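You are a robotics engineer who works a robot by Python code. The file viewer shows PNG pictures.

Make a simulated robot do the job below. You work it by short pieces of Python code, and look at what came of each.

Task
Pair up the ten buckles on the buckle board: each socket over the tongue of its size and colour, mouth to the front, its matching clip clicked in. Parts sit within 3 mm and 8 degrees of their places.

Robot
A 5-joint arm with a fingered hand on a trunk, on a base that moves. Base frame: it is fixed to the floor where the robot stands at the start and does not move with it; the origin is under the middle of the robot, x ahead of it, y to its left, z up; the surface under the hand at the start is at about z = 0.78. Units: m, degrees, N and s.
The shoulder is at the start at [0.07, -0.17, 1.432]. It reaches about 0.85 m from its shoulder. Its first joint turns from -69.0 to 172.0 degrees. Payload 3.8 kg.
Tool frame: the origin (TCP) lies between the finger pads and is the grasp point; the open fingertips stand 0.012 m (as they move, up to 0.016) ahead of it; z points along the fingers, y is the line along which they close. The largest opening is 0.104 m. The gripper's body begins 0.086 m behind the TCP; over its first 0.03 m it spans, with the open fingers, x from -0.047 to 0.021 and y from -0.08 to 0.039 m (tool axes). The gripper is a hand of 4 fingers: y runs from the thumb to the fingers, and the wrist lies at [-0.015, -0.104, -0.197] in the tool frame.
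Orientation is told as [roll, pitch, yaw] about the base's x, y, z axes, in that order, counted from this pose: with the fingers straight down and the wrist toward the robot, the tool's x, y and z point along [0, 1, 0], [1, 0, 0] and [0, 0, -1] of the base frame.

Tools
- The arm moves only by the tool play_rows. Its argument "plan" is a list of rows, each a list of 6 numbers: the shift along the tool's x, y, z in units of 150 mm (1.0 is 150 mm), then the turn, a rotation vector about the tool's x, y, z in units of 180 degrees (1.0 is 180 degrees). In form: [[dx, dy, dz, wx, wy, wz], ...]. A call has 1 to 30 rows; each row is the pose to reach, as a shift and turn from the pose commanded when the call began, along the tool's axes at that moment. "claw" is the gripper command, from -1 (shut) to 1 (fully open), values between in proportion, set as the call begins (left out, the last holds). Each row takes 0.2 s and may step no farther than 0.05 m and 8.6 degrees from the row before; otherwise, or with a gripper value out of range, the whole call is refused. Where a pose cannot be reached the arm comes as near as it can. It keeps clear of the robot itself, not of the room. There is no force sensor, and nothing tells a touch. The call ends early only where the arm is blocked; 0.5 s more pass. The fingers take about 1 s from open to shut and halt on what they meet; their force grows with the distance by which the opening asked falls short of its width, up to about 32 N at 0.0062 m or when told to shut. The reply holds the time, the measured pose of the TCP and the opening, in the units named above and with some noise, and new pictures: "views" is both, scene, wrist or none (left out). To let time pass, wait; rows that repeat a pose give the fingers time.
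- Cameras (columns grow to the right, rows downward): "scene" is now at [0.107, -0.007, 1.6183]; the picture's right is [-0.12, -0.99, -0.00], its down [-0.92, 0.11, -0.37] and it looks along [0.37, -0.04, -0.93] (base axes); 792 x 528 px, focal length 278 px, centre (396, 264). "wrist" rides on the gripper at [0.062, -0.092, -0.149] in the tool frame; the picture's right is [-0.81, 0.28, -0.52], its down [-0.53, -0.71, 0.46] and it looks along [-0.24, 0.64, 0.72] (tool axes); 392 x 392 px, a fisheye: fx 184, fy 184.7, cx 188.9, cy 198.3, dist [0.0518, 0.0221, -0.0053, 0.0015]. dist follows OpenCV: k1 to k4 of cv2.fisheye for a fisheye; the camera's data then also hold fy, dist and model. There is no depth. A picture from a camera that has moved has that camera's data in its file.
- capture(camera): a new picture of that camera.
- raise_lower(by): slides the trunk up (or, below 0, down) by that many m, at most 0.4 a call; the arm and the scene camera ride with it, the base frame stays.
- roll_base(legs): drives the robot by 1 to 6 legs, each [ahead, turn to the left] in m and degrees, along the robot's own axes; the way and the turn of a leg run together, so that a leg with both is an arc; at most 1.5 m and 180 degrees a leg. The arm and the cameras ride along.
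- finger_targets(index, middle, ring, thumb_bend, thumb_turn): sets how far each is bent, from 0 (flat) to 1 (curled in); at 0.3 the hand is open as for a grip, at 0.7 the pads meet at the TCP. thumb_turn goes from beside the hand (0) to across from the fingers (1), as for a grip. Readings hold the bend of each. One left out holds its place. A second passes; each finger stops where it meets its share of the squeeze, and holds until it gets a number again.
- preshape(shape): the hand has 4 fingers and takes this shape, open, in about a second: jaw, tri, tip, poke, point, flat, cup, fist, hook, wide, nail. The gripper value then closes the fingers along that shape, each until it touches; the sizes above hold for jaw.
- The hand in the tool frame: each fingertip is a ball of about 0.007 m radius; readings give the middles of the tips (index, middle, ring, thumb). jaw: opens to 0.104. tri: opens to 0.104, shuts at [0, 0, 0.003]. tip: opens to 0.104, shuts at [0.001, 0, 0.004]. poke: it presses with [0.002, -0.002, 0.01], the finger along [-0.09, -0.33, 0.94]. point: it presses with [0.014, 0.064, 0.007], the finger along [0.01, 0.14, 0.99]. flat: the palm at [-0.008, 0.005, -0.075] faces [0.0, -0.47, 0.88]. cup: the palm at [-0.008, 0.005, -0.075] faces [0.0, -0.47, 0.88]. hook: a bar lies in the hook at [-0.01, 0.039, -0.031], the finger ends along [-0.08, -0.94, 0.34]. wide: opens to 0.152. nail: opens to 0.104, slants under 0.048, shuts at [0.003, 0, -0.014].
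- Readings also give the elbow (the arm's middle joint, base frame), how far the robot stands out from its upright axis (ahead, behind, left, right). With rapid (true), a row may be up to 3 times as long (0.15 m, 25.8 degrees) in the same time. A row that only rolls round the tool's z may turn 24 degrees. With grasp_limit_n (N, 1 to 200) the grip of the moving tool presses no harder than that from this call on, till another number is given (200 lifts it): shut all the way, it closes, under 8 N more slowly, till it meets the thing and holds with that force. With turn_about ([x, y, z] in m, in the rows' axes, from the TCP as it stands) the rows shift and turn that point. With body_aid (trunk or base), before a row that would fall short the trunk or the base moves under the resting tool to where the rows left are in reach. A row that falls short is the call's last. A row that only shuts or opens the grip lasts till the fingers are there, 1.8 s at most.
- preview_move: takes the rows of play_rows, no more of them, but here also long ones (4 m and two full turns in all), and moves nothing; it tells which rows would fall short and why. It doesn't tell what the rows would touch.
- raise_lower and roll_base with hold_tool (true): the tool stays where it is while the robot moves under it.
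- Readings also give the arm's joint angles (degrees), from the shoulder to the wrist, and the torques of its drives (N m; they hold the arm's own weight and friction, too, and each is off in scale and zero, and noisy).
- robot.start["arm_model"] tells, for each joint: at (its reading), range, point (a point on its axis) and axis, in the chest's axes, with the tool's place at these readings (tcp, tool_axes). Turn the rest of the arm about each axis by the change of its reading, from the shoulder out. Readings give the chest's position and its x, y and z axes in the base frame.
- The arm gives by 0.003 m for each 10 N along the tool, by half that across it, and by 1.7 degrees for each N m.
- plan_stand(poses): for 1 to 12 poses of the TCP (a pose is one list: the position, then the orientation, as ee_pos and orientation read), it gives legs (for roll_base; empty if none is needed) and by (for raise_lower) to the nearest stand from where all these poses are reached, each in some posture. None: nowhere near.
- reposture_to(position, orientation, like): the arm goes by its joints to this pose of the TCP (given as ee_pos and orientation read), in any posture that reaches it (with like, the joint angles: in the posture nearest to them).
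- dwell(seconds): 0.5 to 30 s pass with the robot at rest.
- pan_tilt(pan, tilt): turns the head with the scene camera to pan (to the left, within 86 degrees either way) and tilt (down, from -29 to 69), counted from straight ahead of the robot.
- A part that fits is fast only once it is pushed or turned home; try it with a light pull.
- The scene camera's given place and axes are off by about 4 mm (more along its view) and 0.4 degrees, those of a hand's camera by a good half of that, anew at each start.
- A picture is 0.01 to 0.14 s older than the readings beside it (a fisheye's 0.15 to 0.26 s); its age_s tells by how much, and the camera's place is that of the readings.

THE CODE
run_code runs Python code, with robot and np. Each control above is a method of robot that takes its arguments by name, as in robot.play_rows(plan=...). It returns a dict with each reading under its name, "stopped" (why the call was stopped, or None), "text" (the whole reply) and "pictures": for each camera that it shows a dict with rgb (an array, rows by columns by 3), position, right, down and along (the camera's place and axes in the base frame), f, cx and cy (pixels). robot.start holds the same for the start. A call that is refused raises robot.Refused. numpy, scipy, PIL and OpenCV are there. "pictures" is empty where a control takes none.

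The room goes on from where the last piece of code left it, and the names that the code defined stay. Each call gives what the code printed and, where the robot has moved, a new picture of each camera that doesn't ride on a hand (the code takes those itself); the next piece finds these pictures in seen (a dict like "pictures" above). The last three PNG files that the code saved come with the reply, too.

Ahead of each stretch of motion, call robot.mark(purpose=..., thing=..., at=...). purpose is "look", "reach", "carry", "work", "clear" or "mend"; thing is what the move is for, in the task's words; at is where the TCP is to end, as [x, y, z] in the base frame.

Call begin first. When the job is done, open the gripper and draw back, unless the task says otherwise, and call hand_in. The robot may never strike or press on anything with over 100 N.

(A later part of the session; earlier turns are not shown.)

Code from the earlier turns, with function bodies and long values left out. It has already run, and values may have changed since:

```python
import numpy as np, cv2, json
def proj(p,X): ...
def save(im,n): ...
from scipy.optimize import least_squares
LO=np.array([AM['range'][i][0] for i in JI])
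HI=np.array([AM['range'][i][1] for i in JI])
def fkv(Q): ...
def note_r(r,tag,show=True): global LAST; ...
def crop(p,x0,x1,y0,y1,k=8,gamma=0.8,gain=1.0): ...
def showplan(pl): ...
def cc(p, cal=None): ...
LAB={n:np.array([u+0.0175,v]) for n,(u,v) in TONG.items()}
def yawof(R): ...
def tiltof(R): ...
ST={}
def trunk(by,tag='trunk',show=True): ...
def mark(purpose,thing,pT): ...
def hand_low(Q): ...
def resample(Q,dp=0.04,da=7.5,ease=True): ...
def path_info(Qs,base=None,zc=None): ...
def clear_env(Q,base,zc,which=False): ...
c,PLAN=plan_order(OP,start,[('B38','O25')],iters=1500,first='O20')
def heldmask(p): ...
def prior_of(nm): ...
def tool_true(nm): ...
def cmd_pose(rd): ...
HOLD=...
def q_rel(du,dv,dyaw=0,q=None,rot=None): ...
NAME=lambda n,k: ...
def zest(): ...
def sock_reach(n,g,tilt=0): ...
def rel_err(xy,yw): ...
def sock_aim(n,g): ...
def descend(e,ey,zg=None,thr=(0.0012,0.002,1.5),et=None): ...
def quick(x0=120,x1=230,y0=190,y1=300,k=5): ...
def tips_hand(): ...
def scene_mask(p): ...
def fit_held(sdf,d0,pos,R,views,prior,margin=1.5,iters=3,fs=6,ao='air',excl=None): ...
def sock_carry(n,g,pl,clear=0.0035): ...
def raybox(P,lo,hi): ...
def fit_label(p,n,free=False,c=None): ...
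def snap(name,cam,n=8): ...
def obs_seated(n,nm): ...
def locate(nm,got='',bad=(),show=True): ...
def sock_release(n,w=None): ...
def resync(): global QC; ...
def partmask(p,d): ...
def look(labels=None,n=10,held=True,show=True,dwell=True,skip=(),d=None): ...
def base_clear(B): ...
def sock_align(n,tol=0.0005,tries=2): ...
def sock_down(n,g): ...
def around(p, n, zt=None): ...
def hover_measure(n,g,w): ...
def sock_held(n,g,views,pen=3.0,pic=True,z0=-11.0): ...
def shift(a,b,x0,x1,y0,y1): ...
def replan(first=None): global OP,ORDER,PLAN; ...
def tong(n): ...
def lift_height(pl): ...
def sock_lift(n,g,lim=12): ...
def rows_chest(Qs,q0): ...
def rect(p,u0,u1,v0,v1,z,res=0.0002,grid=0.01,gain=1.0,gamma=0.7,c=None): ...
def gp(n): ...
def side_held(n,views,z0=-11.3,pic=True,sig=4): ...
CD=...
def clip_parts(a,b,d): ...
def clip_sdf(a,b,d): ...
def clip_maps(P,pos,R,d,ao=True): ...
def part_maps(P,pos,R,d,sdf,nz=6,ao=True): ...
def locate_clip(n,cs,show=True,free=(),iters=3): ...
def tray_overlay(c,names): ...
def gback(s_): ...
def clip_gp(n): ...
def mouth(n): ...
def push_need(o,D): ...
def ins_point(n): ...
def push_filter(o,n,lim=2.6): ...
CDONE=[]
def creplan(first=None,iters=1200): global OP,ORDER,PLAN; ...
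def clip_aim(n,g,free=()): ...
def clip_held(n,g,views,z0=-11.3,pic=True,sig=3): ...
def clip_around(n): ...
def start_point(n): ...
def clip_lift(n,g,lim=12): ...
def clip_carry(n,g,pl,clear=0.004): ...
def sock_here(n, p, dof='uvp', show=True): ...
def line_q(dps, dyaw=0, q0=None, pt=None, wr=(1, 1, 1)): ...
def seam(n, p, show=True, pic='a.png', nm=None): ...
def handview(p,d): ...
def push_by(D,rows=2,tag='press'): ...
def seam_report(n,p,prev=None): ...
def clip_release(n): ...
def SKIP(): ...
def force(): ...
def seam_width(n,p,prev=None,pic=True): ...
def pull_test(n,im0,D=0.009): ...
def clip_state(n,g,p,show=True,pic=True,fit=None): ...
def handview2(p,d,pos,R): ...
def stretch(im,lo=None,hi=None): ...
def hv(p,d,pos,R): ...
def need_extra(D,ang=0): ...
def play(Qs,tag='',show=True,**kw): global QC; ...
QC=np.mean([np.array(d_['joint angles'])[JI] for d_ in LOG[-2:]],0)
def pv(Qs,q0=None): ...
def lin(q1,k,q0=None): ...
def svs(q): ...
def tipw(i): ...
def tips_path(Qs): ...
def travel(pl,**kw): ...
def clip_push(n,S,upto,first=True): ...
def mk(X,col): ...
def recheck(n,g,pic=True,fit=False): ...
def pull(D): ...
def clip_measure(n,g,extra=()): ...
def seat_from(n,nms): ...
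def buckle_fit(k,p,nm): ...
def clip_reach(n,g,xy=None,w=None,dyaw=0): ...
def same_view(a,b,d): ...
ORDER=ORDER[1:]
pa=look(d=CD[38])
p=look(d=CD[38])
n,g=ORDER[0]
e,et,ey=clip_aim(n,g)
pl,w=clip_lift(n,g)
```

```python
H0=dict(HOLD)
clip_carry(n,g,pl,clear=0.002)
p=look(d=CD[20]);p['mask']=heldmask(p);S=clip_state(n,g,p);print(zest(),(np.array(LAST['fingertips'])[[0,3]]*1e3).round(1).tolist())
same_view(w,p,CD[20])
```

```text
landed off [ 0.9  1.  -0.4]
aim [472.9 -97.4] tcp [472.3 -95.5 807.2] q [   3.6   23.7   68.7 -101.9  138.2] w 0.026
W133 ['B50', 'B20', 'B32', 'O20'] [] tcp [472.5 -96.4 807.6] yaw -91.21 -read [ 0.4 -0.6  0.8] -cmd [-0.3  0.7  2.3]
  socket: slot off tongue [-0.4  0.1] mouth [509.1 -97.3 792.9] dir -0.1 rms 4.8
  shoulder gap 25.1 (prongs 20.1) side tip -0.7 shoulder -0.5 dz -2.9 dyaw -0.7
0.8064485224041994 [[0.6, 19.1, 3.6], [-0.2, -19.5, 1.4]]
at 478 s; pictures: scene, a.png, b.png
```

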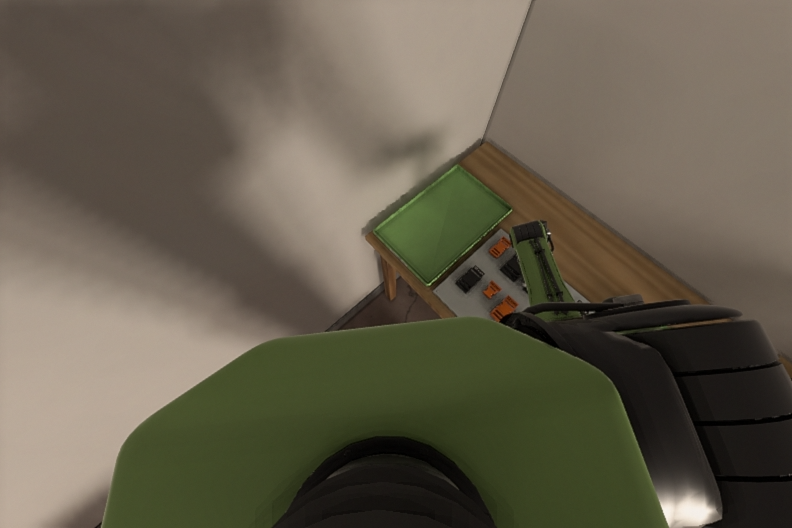

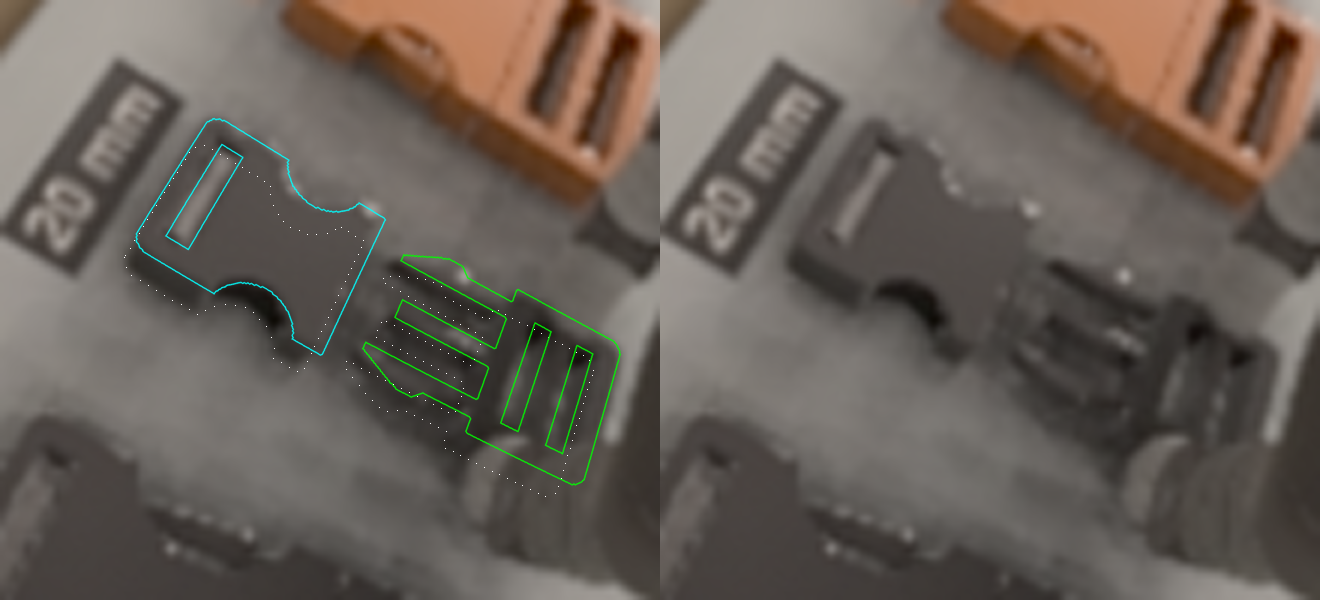

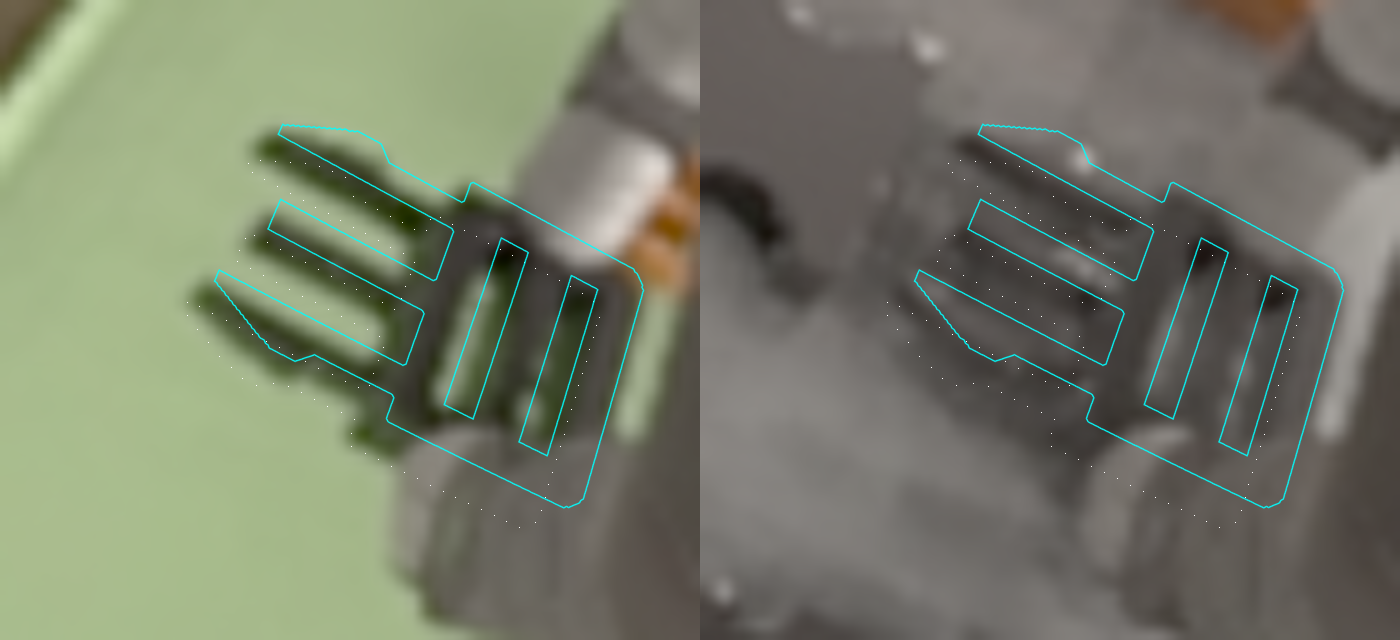

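```python
S['dz']=-0.0024;S['dyaw']=0;S['side']=-0.0007
clip_push(n,S,S['gap']+0.0052)
p=look(d=CD[20]);wd,im0=seam_width(n,p);save(crop(p,120,220,180,275,10,gamma=0.5),'b.png');print((np.array(LAST['fingertips'])[[0,3]]*1e3).round(1).tolist())
```

```text
rot [ 0.08  0.03 -0.02] q [  8.6  25.1  60.3 -98.  135.7]
  force [ 6.9 -0.6  0.6] w 0.0256
W134 ['B50', 'B20', 'B32', 'O20', 'O32'] [] tcp [499.5 -97.2 805. ] yaw -91.29 -read [-1.3 -0.3 -0. ] -cmd [-2.9  0.3  1.5]
  seam at -0.6 darkness 0.27 mm force [ 7.  -0.1  0.3]
[[-0.2, 19.0, 3.6], [-0.7, -18.8, 1.6]]
at 481 s; pictures: scene, a.png, b.png
```

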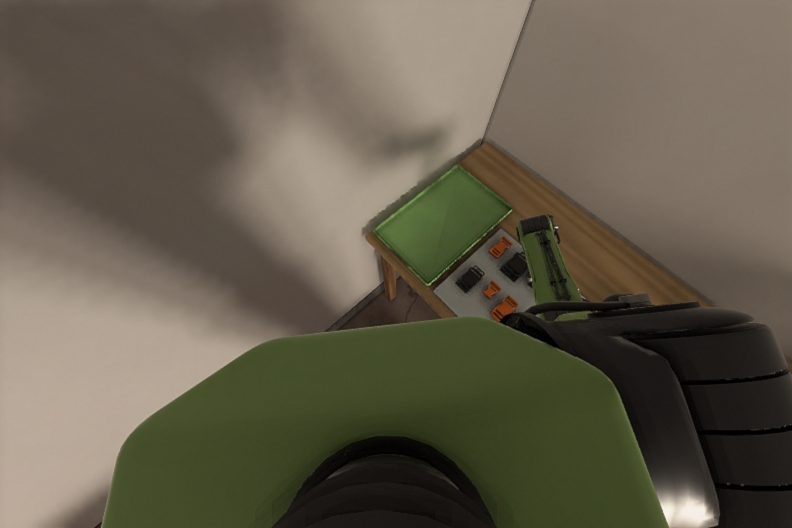

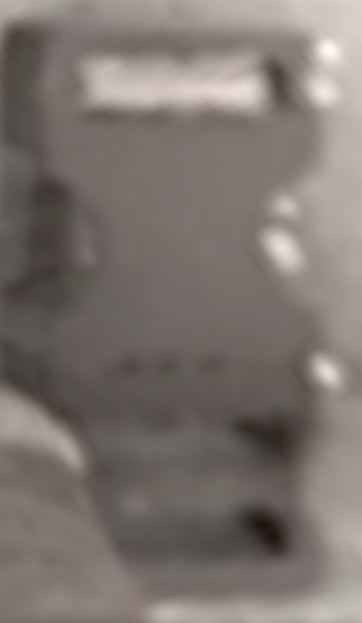

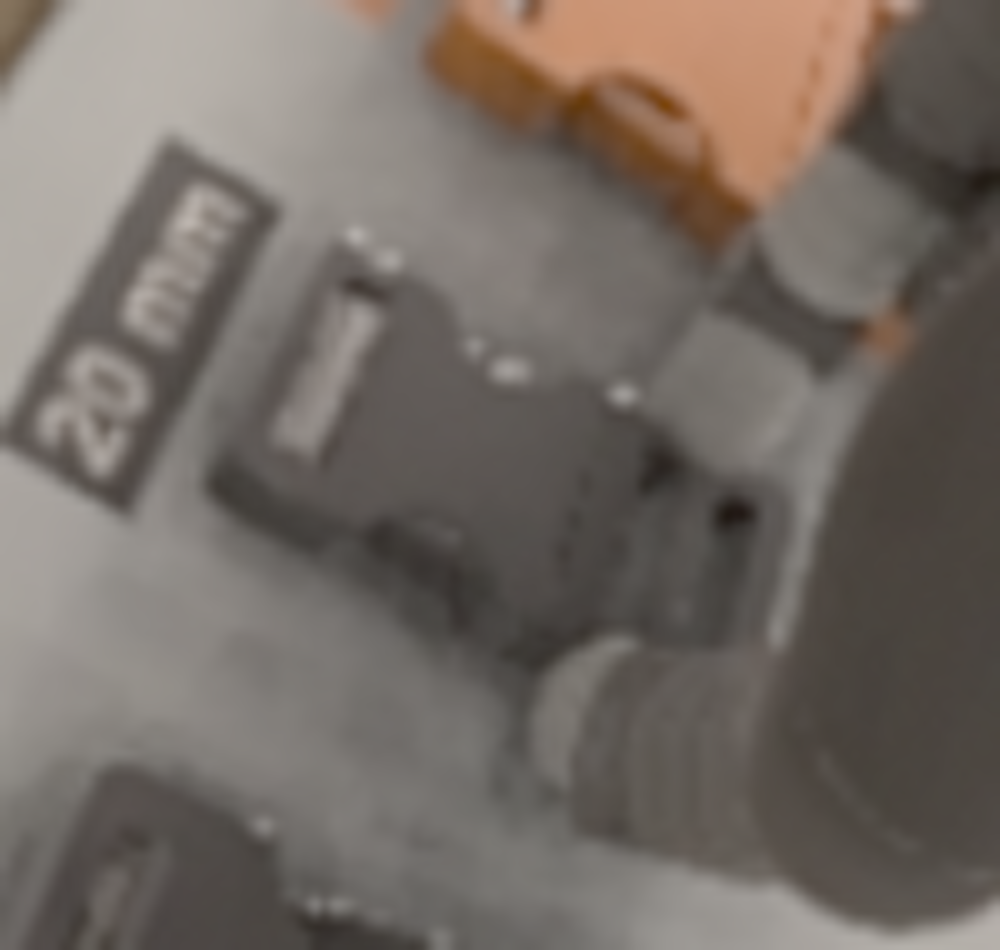

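```python
wd,im1=pull_test(n,im0,D=0.0105)
```

```text
W135 ['B50', 'B20', 'B32', 'O20', 'O32'] [] tcp [494.8 -96.6 805.3] yaw -91.09 -read [ 0.3  0.6 -0.7] -cmd [1.6 1.1 2.9]
  seam at 1.4 darkness 0.19 mm force [-3.4 -1.5  1. ]
at 482 s; pictures: scene, a.png
```

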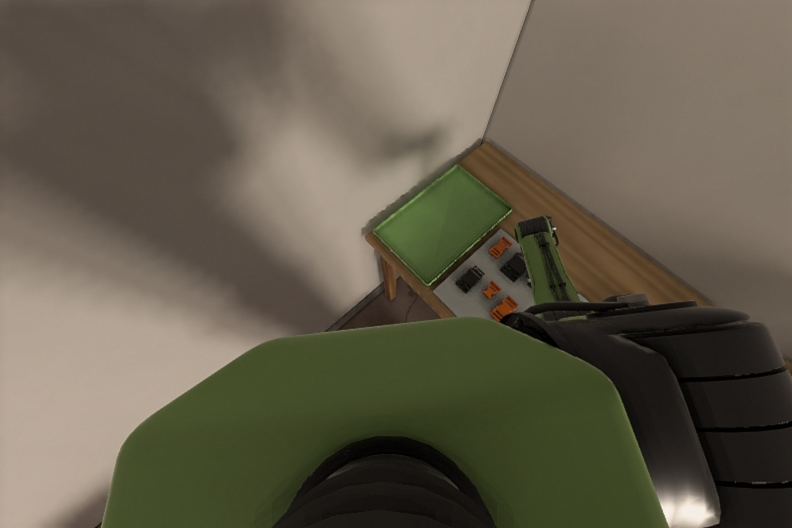

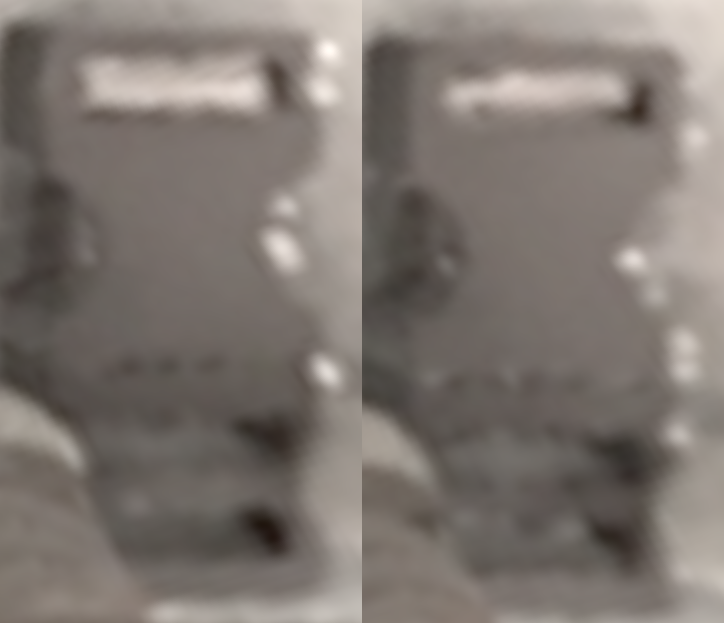

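```python
clip_release(n);ORDER=ORDER[1:];n,g=ORDER[0]
pl=clip_reach(n,g);e,et,ey=clip_aim(n,g)
```

```text
open 0.0355
legs [[-0.09, -2.5]] base first; base [-0.105 -0.166 52.052] q [-51.  66.  73. -14. 107.] zc 1.337 lift 0.036 rows 15 low 0.825 wall 0.260 dz [ 1.02 -0.73  0.31  0.43 -0.08]
  landed off [2.  2.9 0.2]
  tcp [ 525.9 -420.3  907.1] base [-0.105 -0.164 52.214]
O20 shoulder [ 525.5 -408.4   93.3] rms 10.0 {}
  to go: table [0.4 1.3] tool [1.2 0.4] yaw 2.2
at 490 s; pictures: scene, b.png, a.png
```

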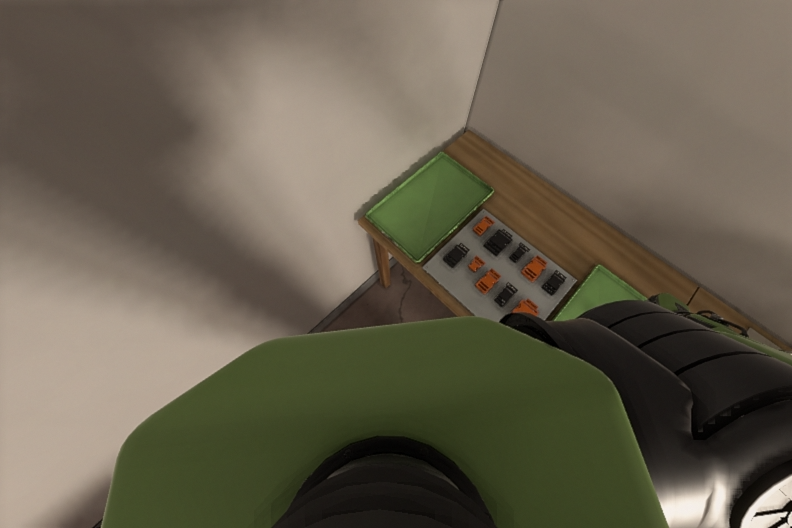

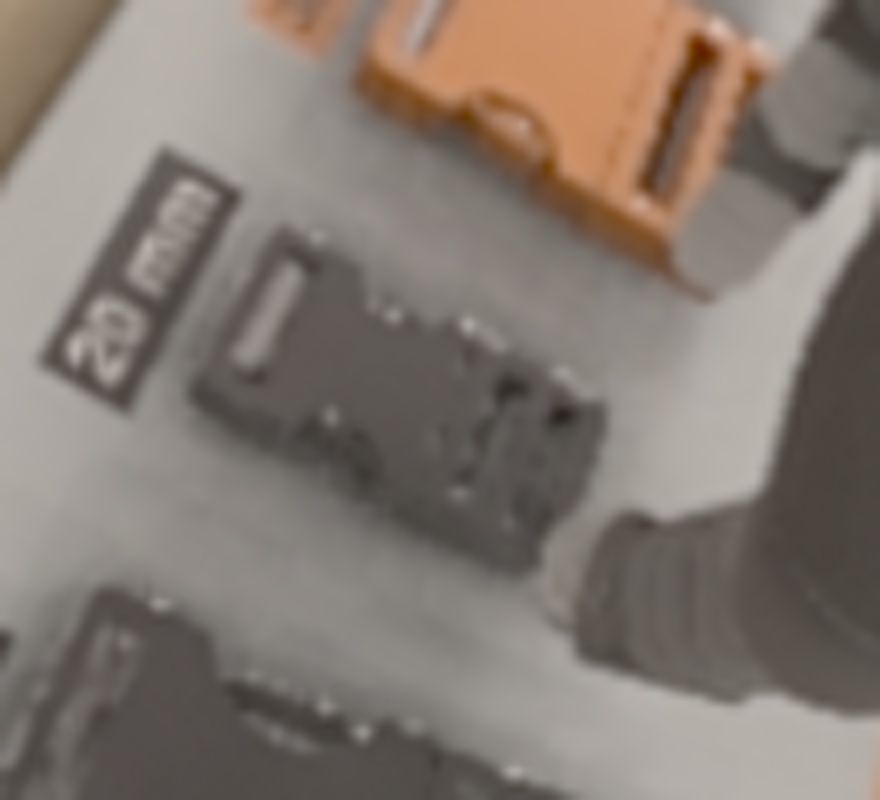

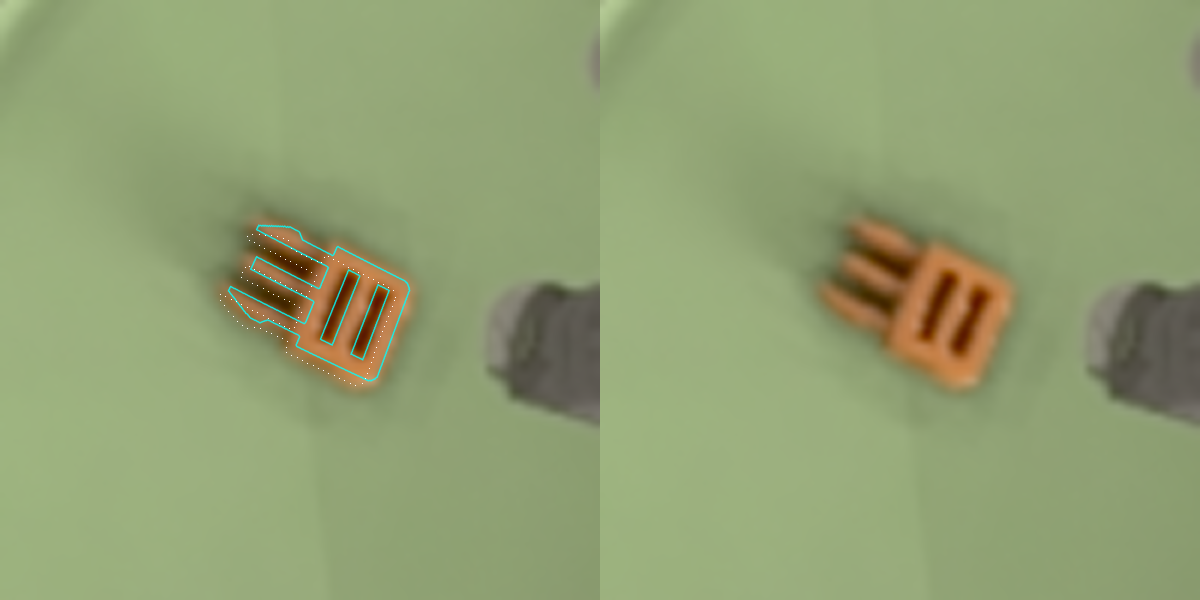

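```python
descend(e,ey,zg=0.7967,et=et,thr=(0.0015,0.002,2.5));assert clip_around(n)<0.004
pl,w=clip_lift(n,g);clip_held(n,g,[w],z0=-11.6,sig=1.5)
```

```text
trunk -0.1104 t 492.1 w 0.04 dq [-0.7  0.7  0.2 -0.1  0.9] tq [-1.14, 9.75, -1.25, -0.19, 0.07] 
  tcp [ 524.9 -418.8  796.9] yaw 1.23 tilt [-0.   -0.08] | base [-104.9 -164.4   52.2] zc 1339.5 | err [0.8 0.4 1.9] [-0.07  0.13 -0.04]
  zest 0.7962
  between fingers [ 1.3 -0.6] rms 9.1
legs [[-0.09, 20.0]] base first; base [-0.146 -0.244 72.212] q [  21.   19.   45. -100.  150.] zc 1.424 lift 0.120 rows 17 low 0.825 wall 0.247 dz [ 1.44  0.42 -0.82  0.6   0.41]
w 0.0234
held [ -0.3  13.  -11.6] roll,pitch,yaw [-2.2  1.5  1.1] rms 9.9 prior [-0.4  0.5 -1.1  1.   0.3] tips [[18.7, 1.0, -4.8], [-18.5, 0.5, -3.3]]
at 496 s; pictures: scene, a.png
```

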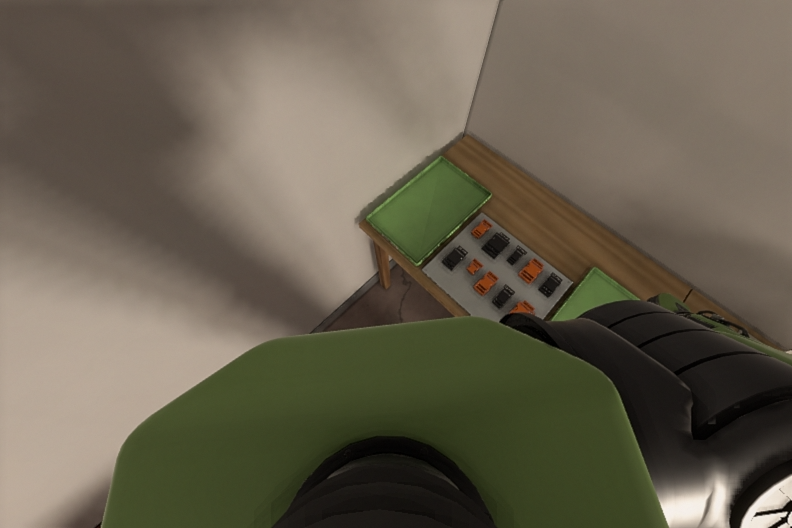

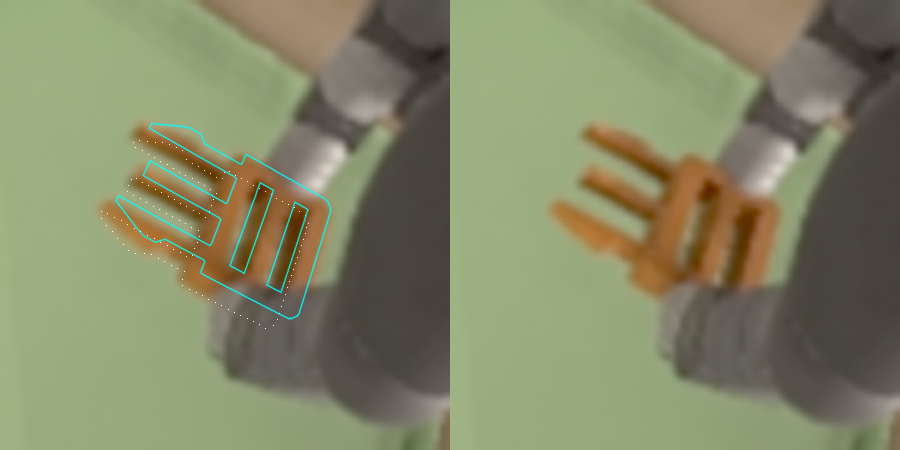

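```python
clip_carry(n,g,pl,clear=0.002)
p,S=clip_measure(n,g,extra=[w]);print(zest());save(crop(p,60,260,130,340,5,gamma=0.55),'b.png')
```

```text
landed off [ 0.   0.4 -0.1]
aim [326.2 -24.3] tcp [326.4 -20.4 806.3] q [  19.4   17.6   46.3 -100.2  151.8] w 0.0222
W139 ['B20', 'B38', 'O20', 'O32', 'B25', 'O50'] [] tcp [326.  -20.8 806.4] yaw -90.50 -read [-0.4 -0.5  0.3] -cmd [-0.1  2.9  0.7]
held [ -0.1  13.1 -11.4] roll,pitch,yaw [-2.5  3.   0.1] rms 9.1 prior [ 0.9  1.9 -1.2  1.   0. ] tips [[17.3, -0.4, -3.6], [-19.9, 1.5, -2.4]]
  socket: slot off tongue [-0.1 -0.7] mouth [364.2 -24.8 792.9] dir 0.6 rms 5.4
  shoulder gap 25.1 (prongs 20.1) side tip -4.0 shoulder -4.3 dz -2.0 dyaw 0.9
0.8062475562544037
at 504 s; pictures: scene, a.png, b.png
```

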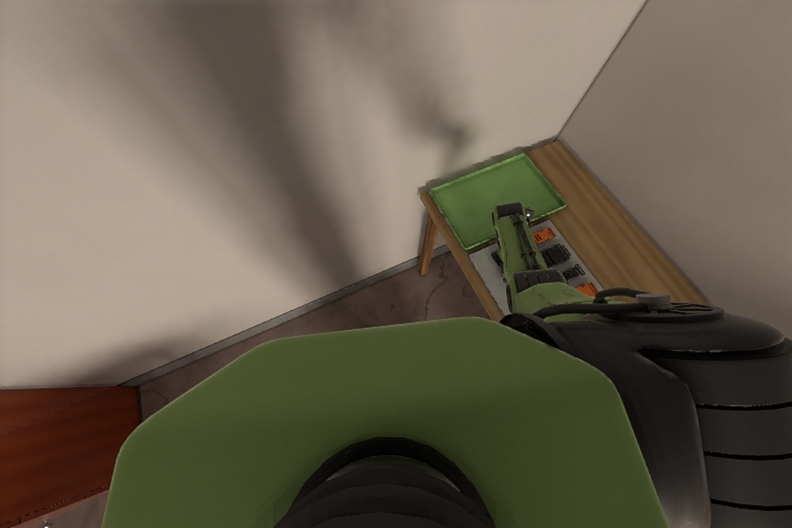

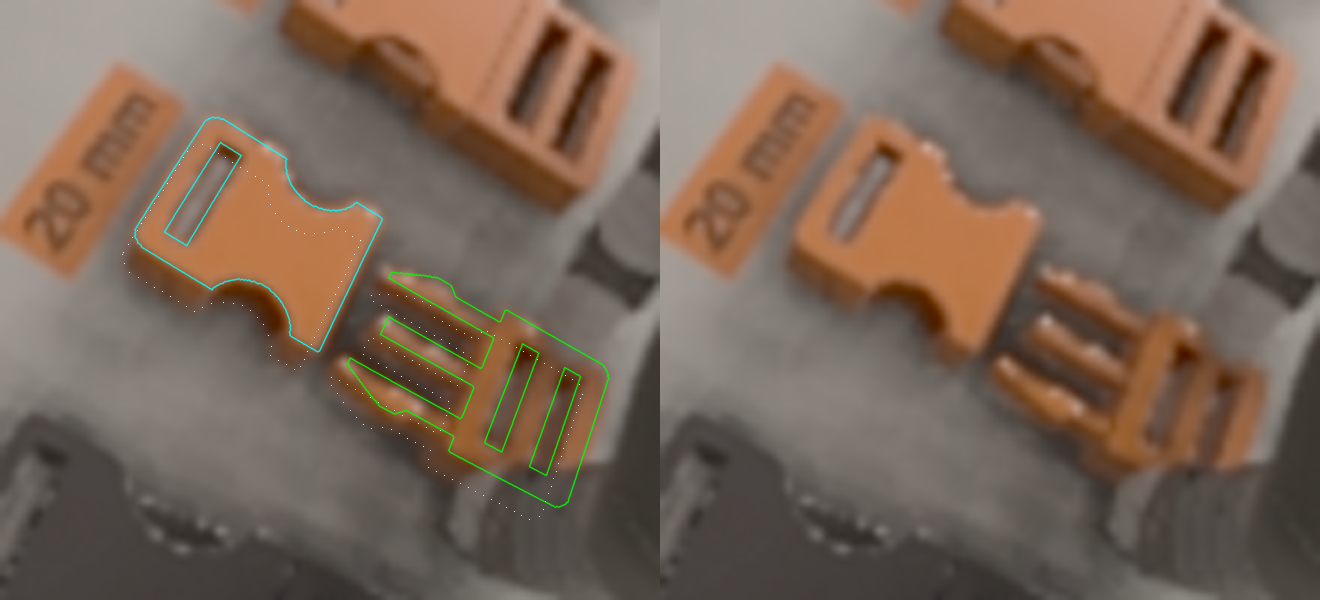

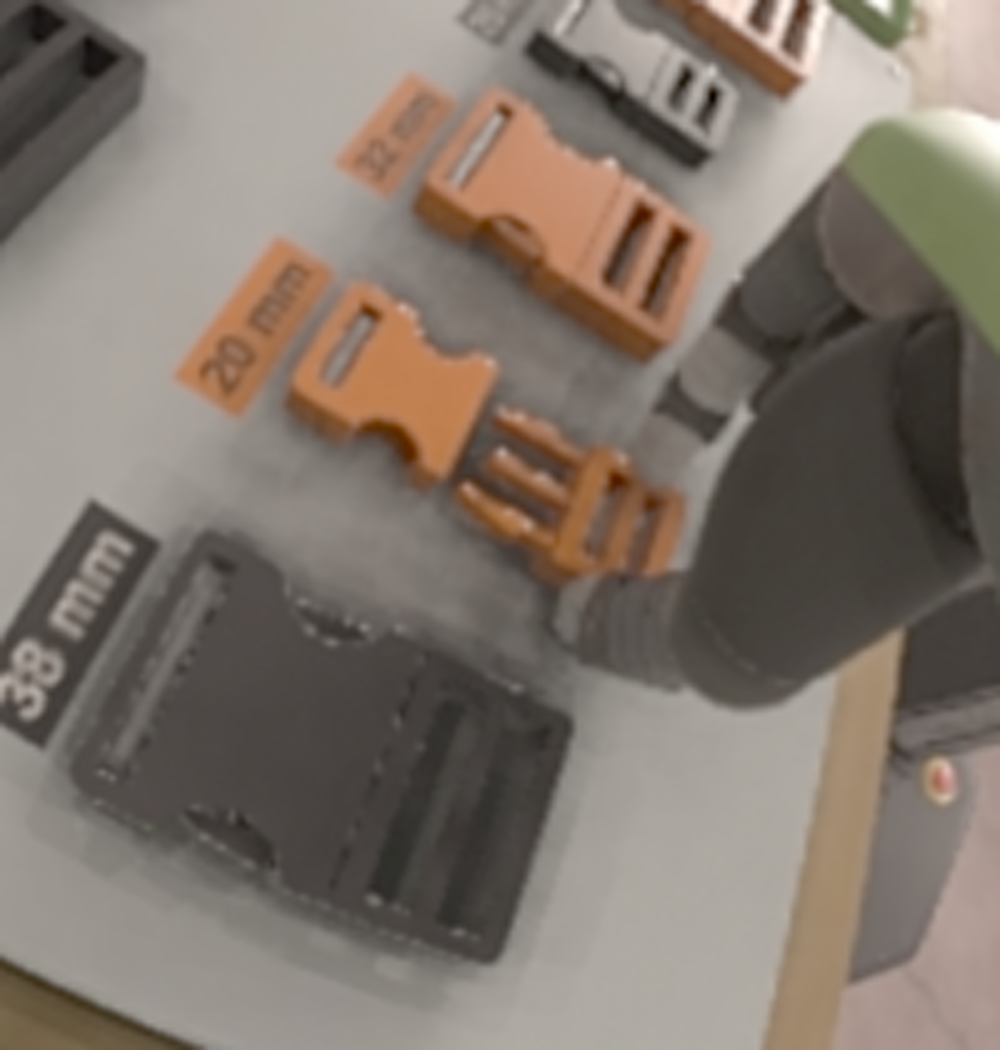

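```python
clip_held(n,g,[p],z0=-11.6,pic=False,sig=2);S=clip_state(n,g,p,pic=False)
assert -0.0055<S['side']<-0.003 and 0.0235<S['gap']<0.0265
up=S['gap']+0.005;S['gap']-=0.0013;S['dz']=max(S['dz'],-0.002)+0.0002
clip_push(n,S,up)
p=look(d=CD[20]);wd,im0=seam_width(n,p);save(crop(p,120,220,180,275,10,gamma=0.55),'b.png')
```

```text
held [ -0.   13.3 -11.1] roll,pitch,yaw [-2.4  1.5  0.1] rms 8.2 prior [ 1.   1.4 -1.2  0.8  0. ] tips [[17.3, -0.4, -3.6], [-19.9, 1.5, -2.4]]
  socket: slot off tongue [-0.1 -0.7] mouth [364.2 -24.8 792.9] dir 0.6 rms 5.3
  shoulder gap 24.8 (prongs 20.1) side tip -3.8 shoulder -4.2 dz -2.3 dyaw 1.0
  rot [ 0.24  0.14 -0.09] q [ 23.3  19.8  37.9 -95.1 148.4]
  force [ 7.4  0.  -0.1] w 0.0227
W140 ['B20', 'B32', 'B38', 'B25', 'O50'] [(('W140', 'B25'), [-0.5, -0.3])] tcp [352.5 -25.  804.8] yaw -90.01 -read [ 0.1  0.1 -0.2] -cmd [-2.8  2.7  0.2]
  seam at -0.1 darkness 0.30 mm force [ 6.6  0.2 -0. ]
at 506 s; pictures: scene, a.png, b.png
```

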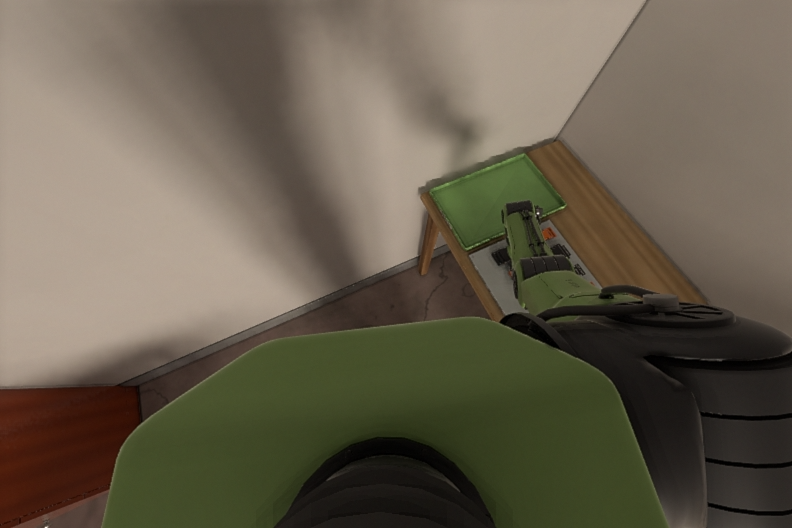

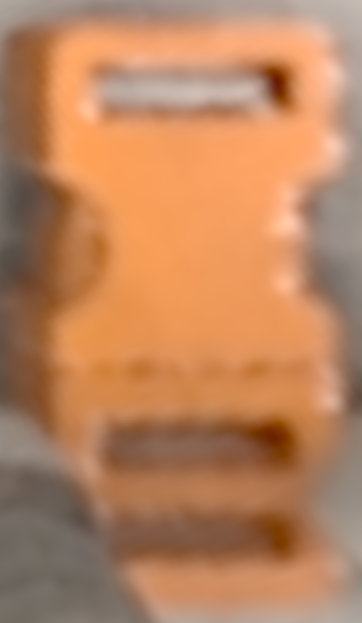

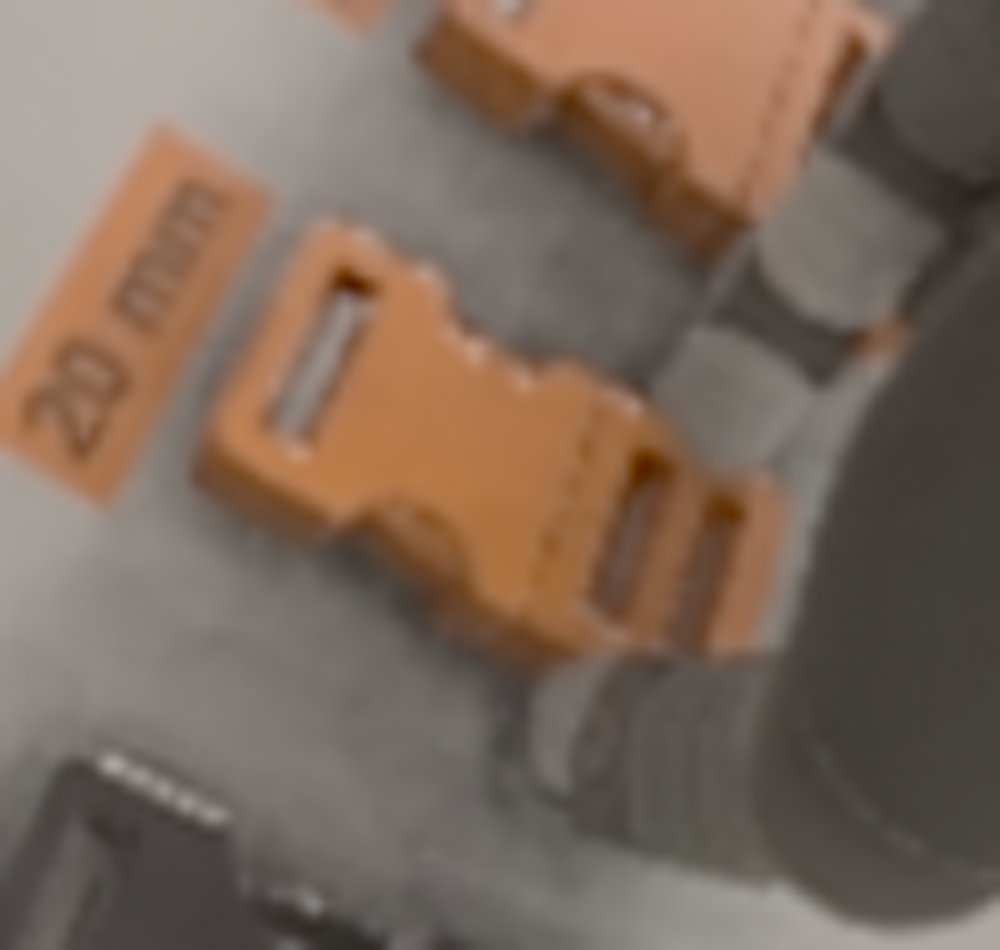

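```python
wd,im1=pull_test(n,im0,D=0.0105)
```

```text
W141 ['B20', 'B32', 'B38', 'O20', 'B25'] [] tcp [348.2 -24.8 805. ] yaw -89.88 -read [-0.3  0.4  0.6] -cmd [2.  2.9 1.5]
  seam at 1.1 darkness 0.34 mm force [-4.  -1.9  0.6]
at 508 s; pictures: scene, a.png
```

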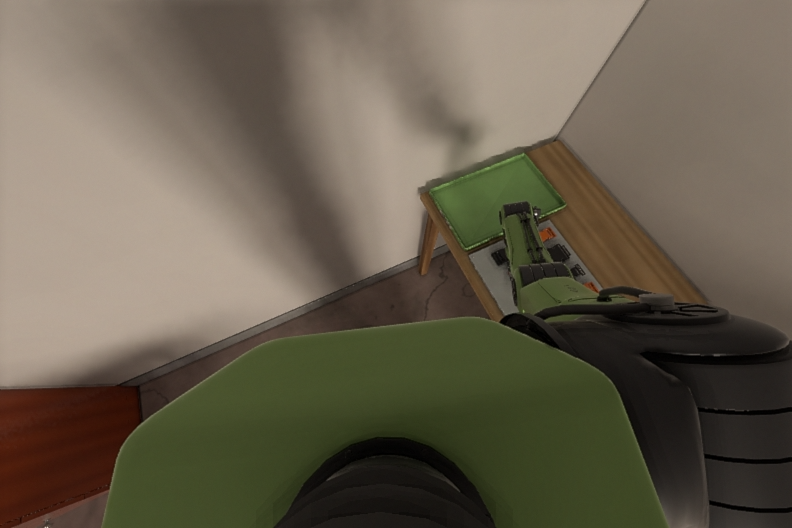

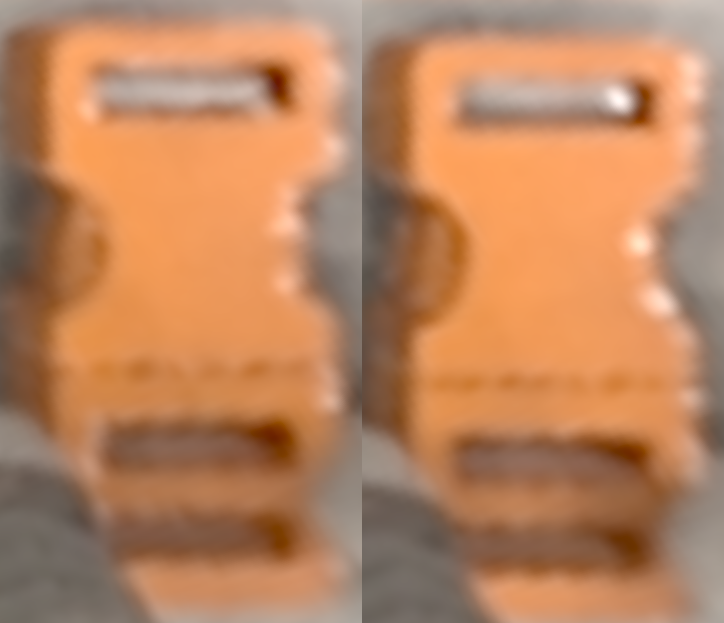

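```python
clip_release(n);print(CDONE,LAST['trunk travel left (down, up)'],QC.round())
by=min(0.12,LAST['trunk travel left (down, up)'][1]-0.004);mark('clear',NAME(n,'clip'),ST['p']+[0,0,by]);trunk(by)
pF=look(held=False,n=20);save(crop(pF,0,300,80,392,4,gamma=0.55),'a.png')
```

```text
open 0.0365
['O38', 'O32', 'B50', 'O25', 'O50', 'B25', 'B32', 'B38', 'B20', 'O20'] [-0.885, 0.055] [ 21.  19.  42. -97. 149.]
trunk 0.0510 t 510.4 w 0.0371 dq [ 0.3 -0.1 -0.5  0.2  0.2] tq [9.69, 6.38, 3.28, -0.71, 0.11] 
  tcp [345.  -25.3 853.9] yaw -89.93 tilt [-0.13 -0.28] | base [-146.1 -242.2   72.2] zc 1483.6 | err [-0.6  2.5 -1.2] [ 0.19  0.05 -0.2 ]
W142 ['B20', 'O38', 'B32', 'B38', 'O20', 'O32', 'B25', 'O50'] [] tcp [345.  -25.1 855.6] yaw -89.87 -read [-0.3 -1.   0.3] -cmd [-0.5  2.8  0.4]
at 511 s; pictures: scene, a.png
```

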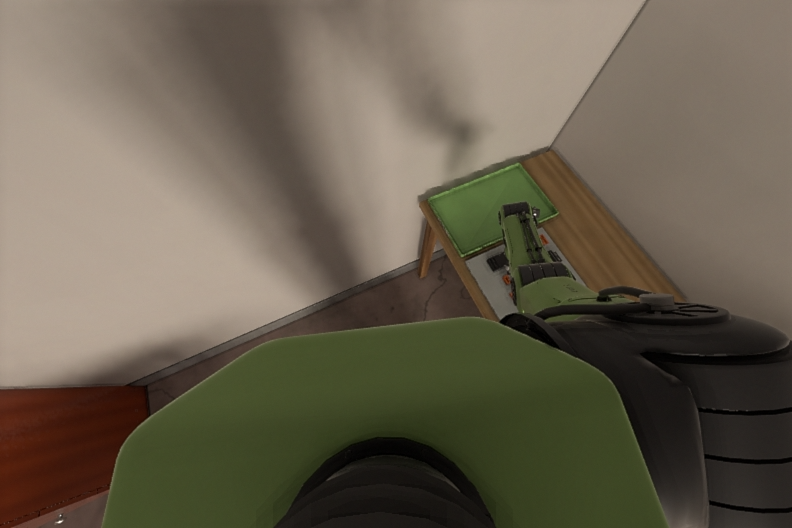

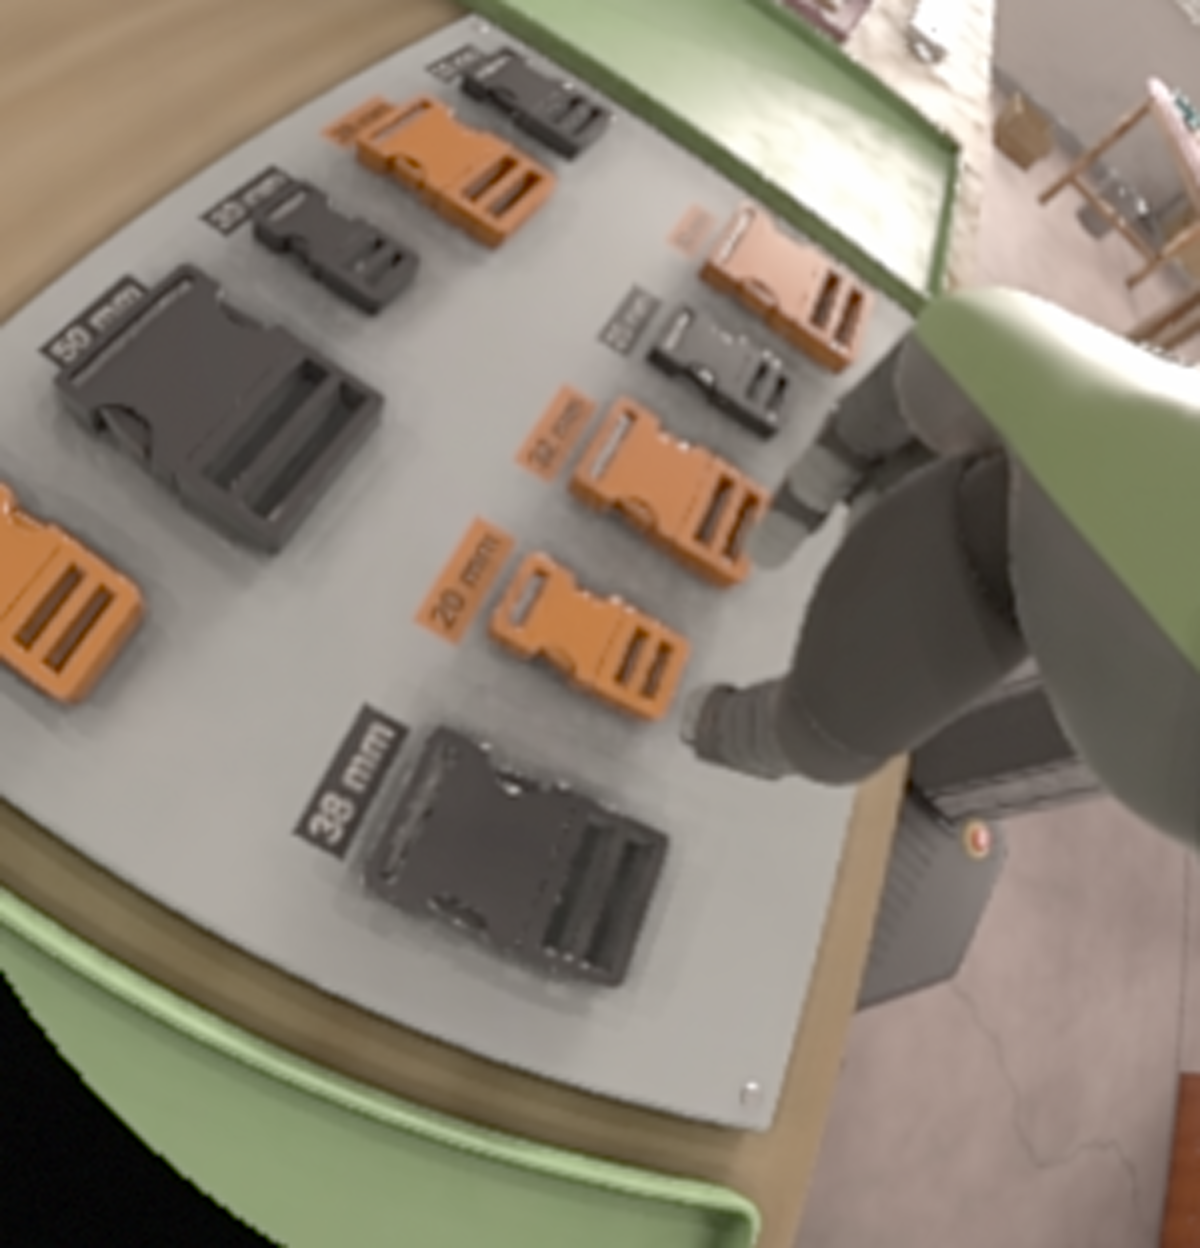

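```python
resync();Pq,Rq,_,_=fkv(QC);c0=cc(pF)
Rt=ST['R'];camp=Rt.T@(c0['position']-ST['p']);camR=Rt.T@np.stack([c0['right'],c0['down'],c0['along']],1)
def cam_at(q):
    P,R,_,_=fkv(q);p_=ST['cp']+ST['cR']@P[0];R_=ST['cR']@R[0];c=dict(c0);c['position']=p_+R_@camp;c['right'],c['down'],c['along']=(R_@camR).T;return c,p_,R_
X=np.array([np.r_[tong(k)+[a,0],0.80] for k in LAB for a in(0.012,-0.07)])
def f(q):
    c,p_,R_=cam_at(q);uv=proj(c,X)
    return np.r_[(q-QC)/25,max(0,0.97-p_[2])/0.005,max(0,p_[0]-0.345)/0.01,np.maximum(0,np.linalg.norm(uv-[189,198],axis=1)-178)/5,np.maximum(0,uv[:,0]-195)/10,np.maximum(0,0.03-clear_env(q,ST['base'],ST['cp'][2]))/0.003]
qe=least_squares(f,QC+0.,bounds=(LO+6,HI-6)).x;c,p_,R_=cam_at(qe);print(qe.round(),p_.round(3),yawof(R_),tiltof(R_).round(),proj(c,X).min(0).round(),proj(c,X).max(0).round())
Qs=resample(np.array([QC,qe]),dp=0.03,da=6);print(path_info(Qs),pv(Qs))
assert pv(Qs).startswith('every') and ST['cp'][2]+hand_low(Qs).min()>0.835 and p_[2]>0.95
mark('clear','buckle board',p_);play(Qs,'back',claw=1.0)
pF=look(held=False,n=24);save(crop(pF,0,392,0,392,3,gamma=0.55),'a.png')
```

```text
[  39.   16.   41. -109.  156.] [0.345 0.117 0.97 ] -96.61829666538685 [ 0. -7.] [59. 94.] [196. 223.]
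rows 8 low 0.848 wall 0.165 every row is in reach
back t 513.0 w 0.0977 dq [-0.4  0.   1.  -0.6 -0.2] tq [14.05, 4.03, 3.79, -0.53, 0.14]
  tcp [345.3 116.9 970.6] yaw -96.38 tilt [ 0.45 -7.01] | base [-146.  -242.4   72.2] zc 1483.6 | err [0.1 0.3 0.8] [0.06 0.01 0.24]
W143 ['O25', 'B50', 'B20', 'O38', 'B32', 'B38', 'O20', 'O32', 'B25', 'O50'] [] tcp [344.7 116.6 970.7] yaw -96.35 -read [-0.6 -0.5  0.2] -cmd [-0.4  0.   0.8]
at 514 s; pictures: scene, a.png
```

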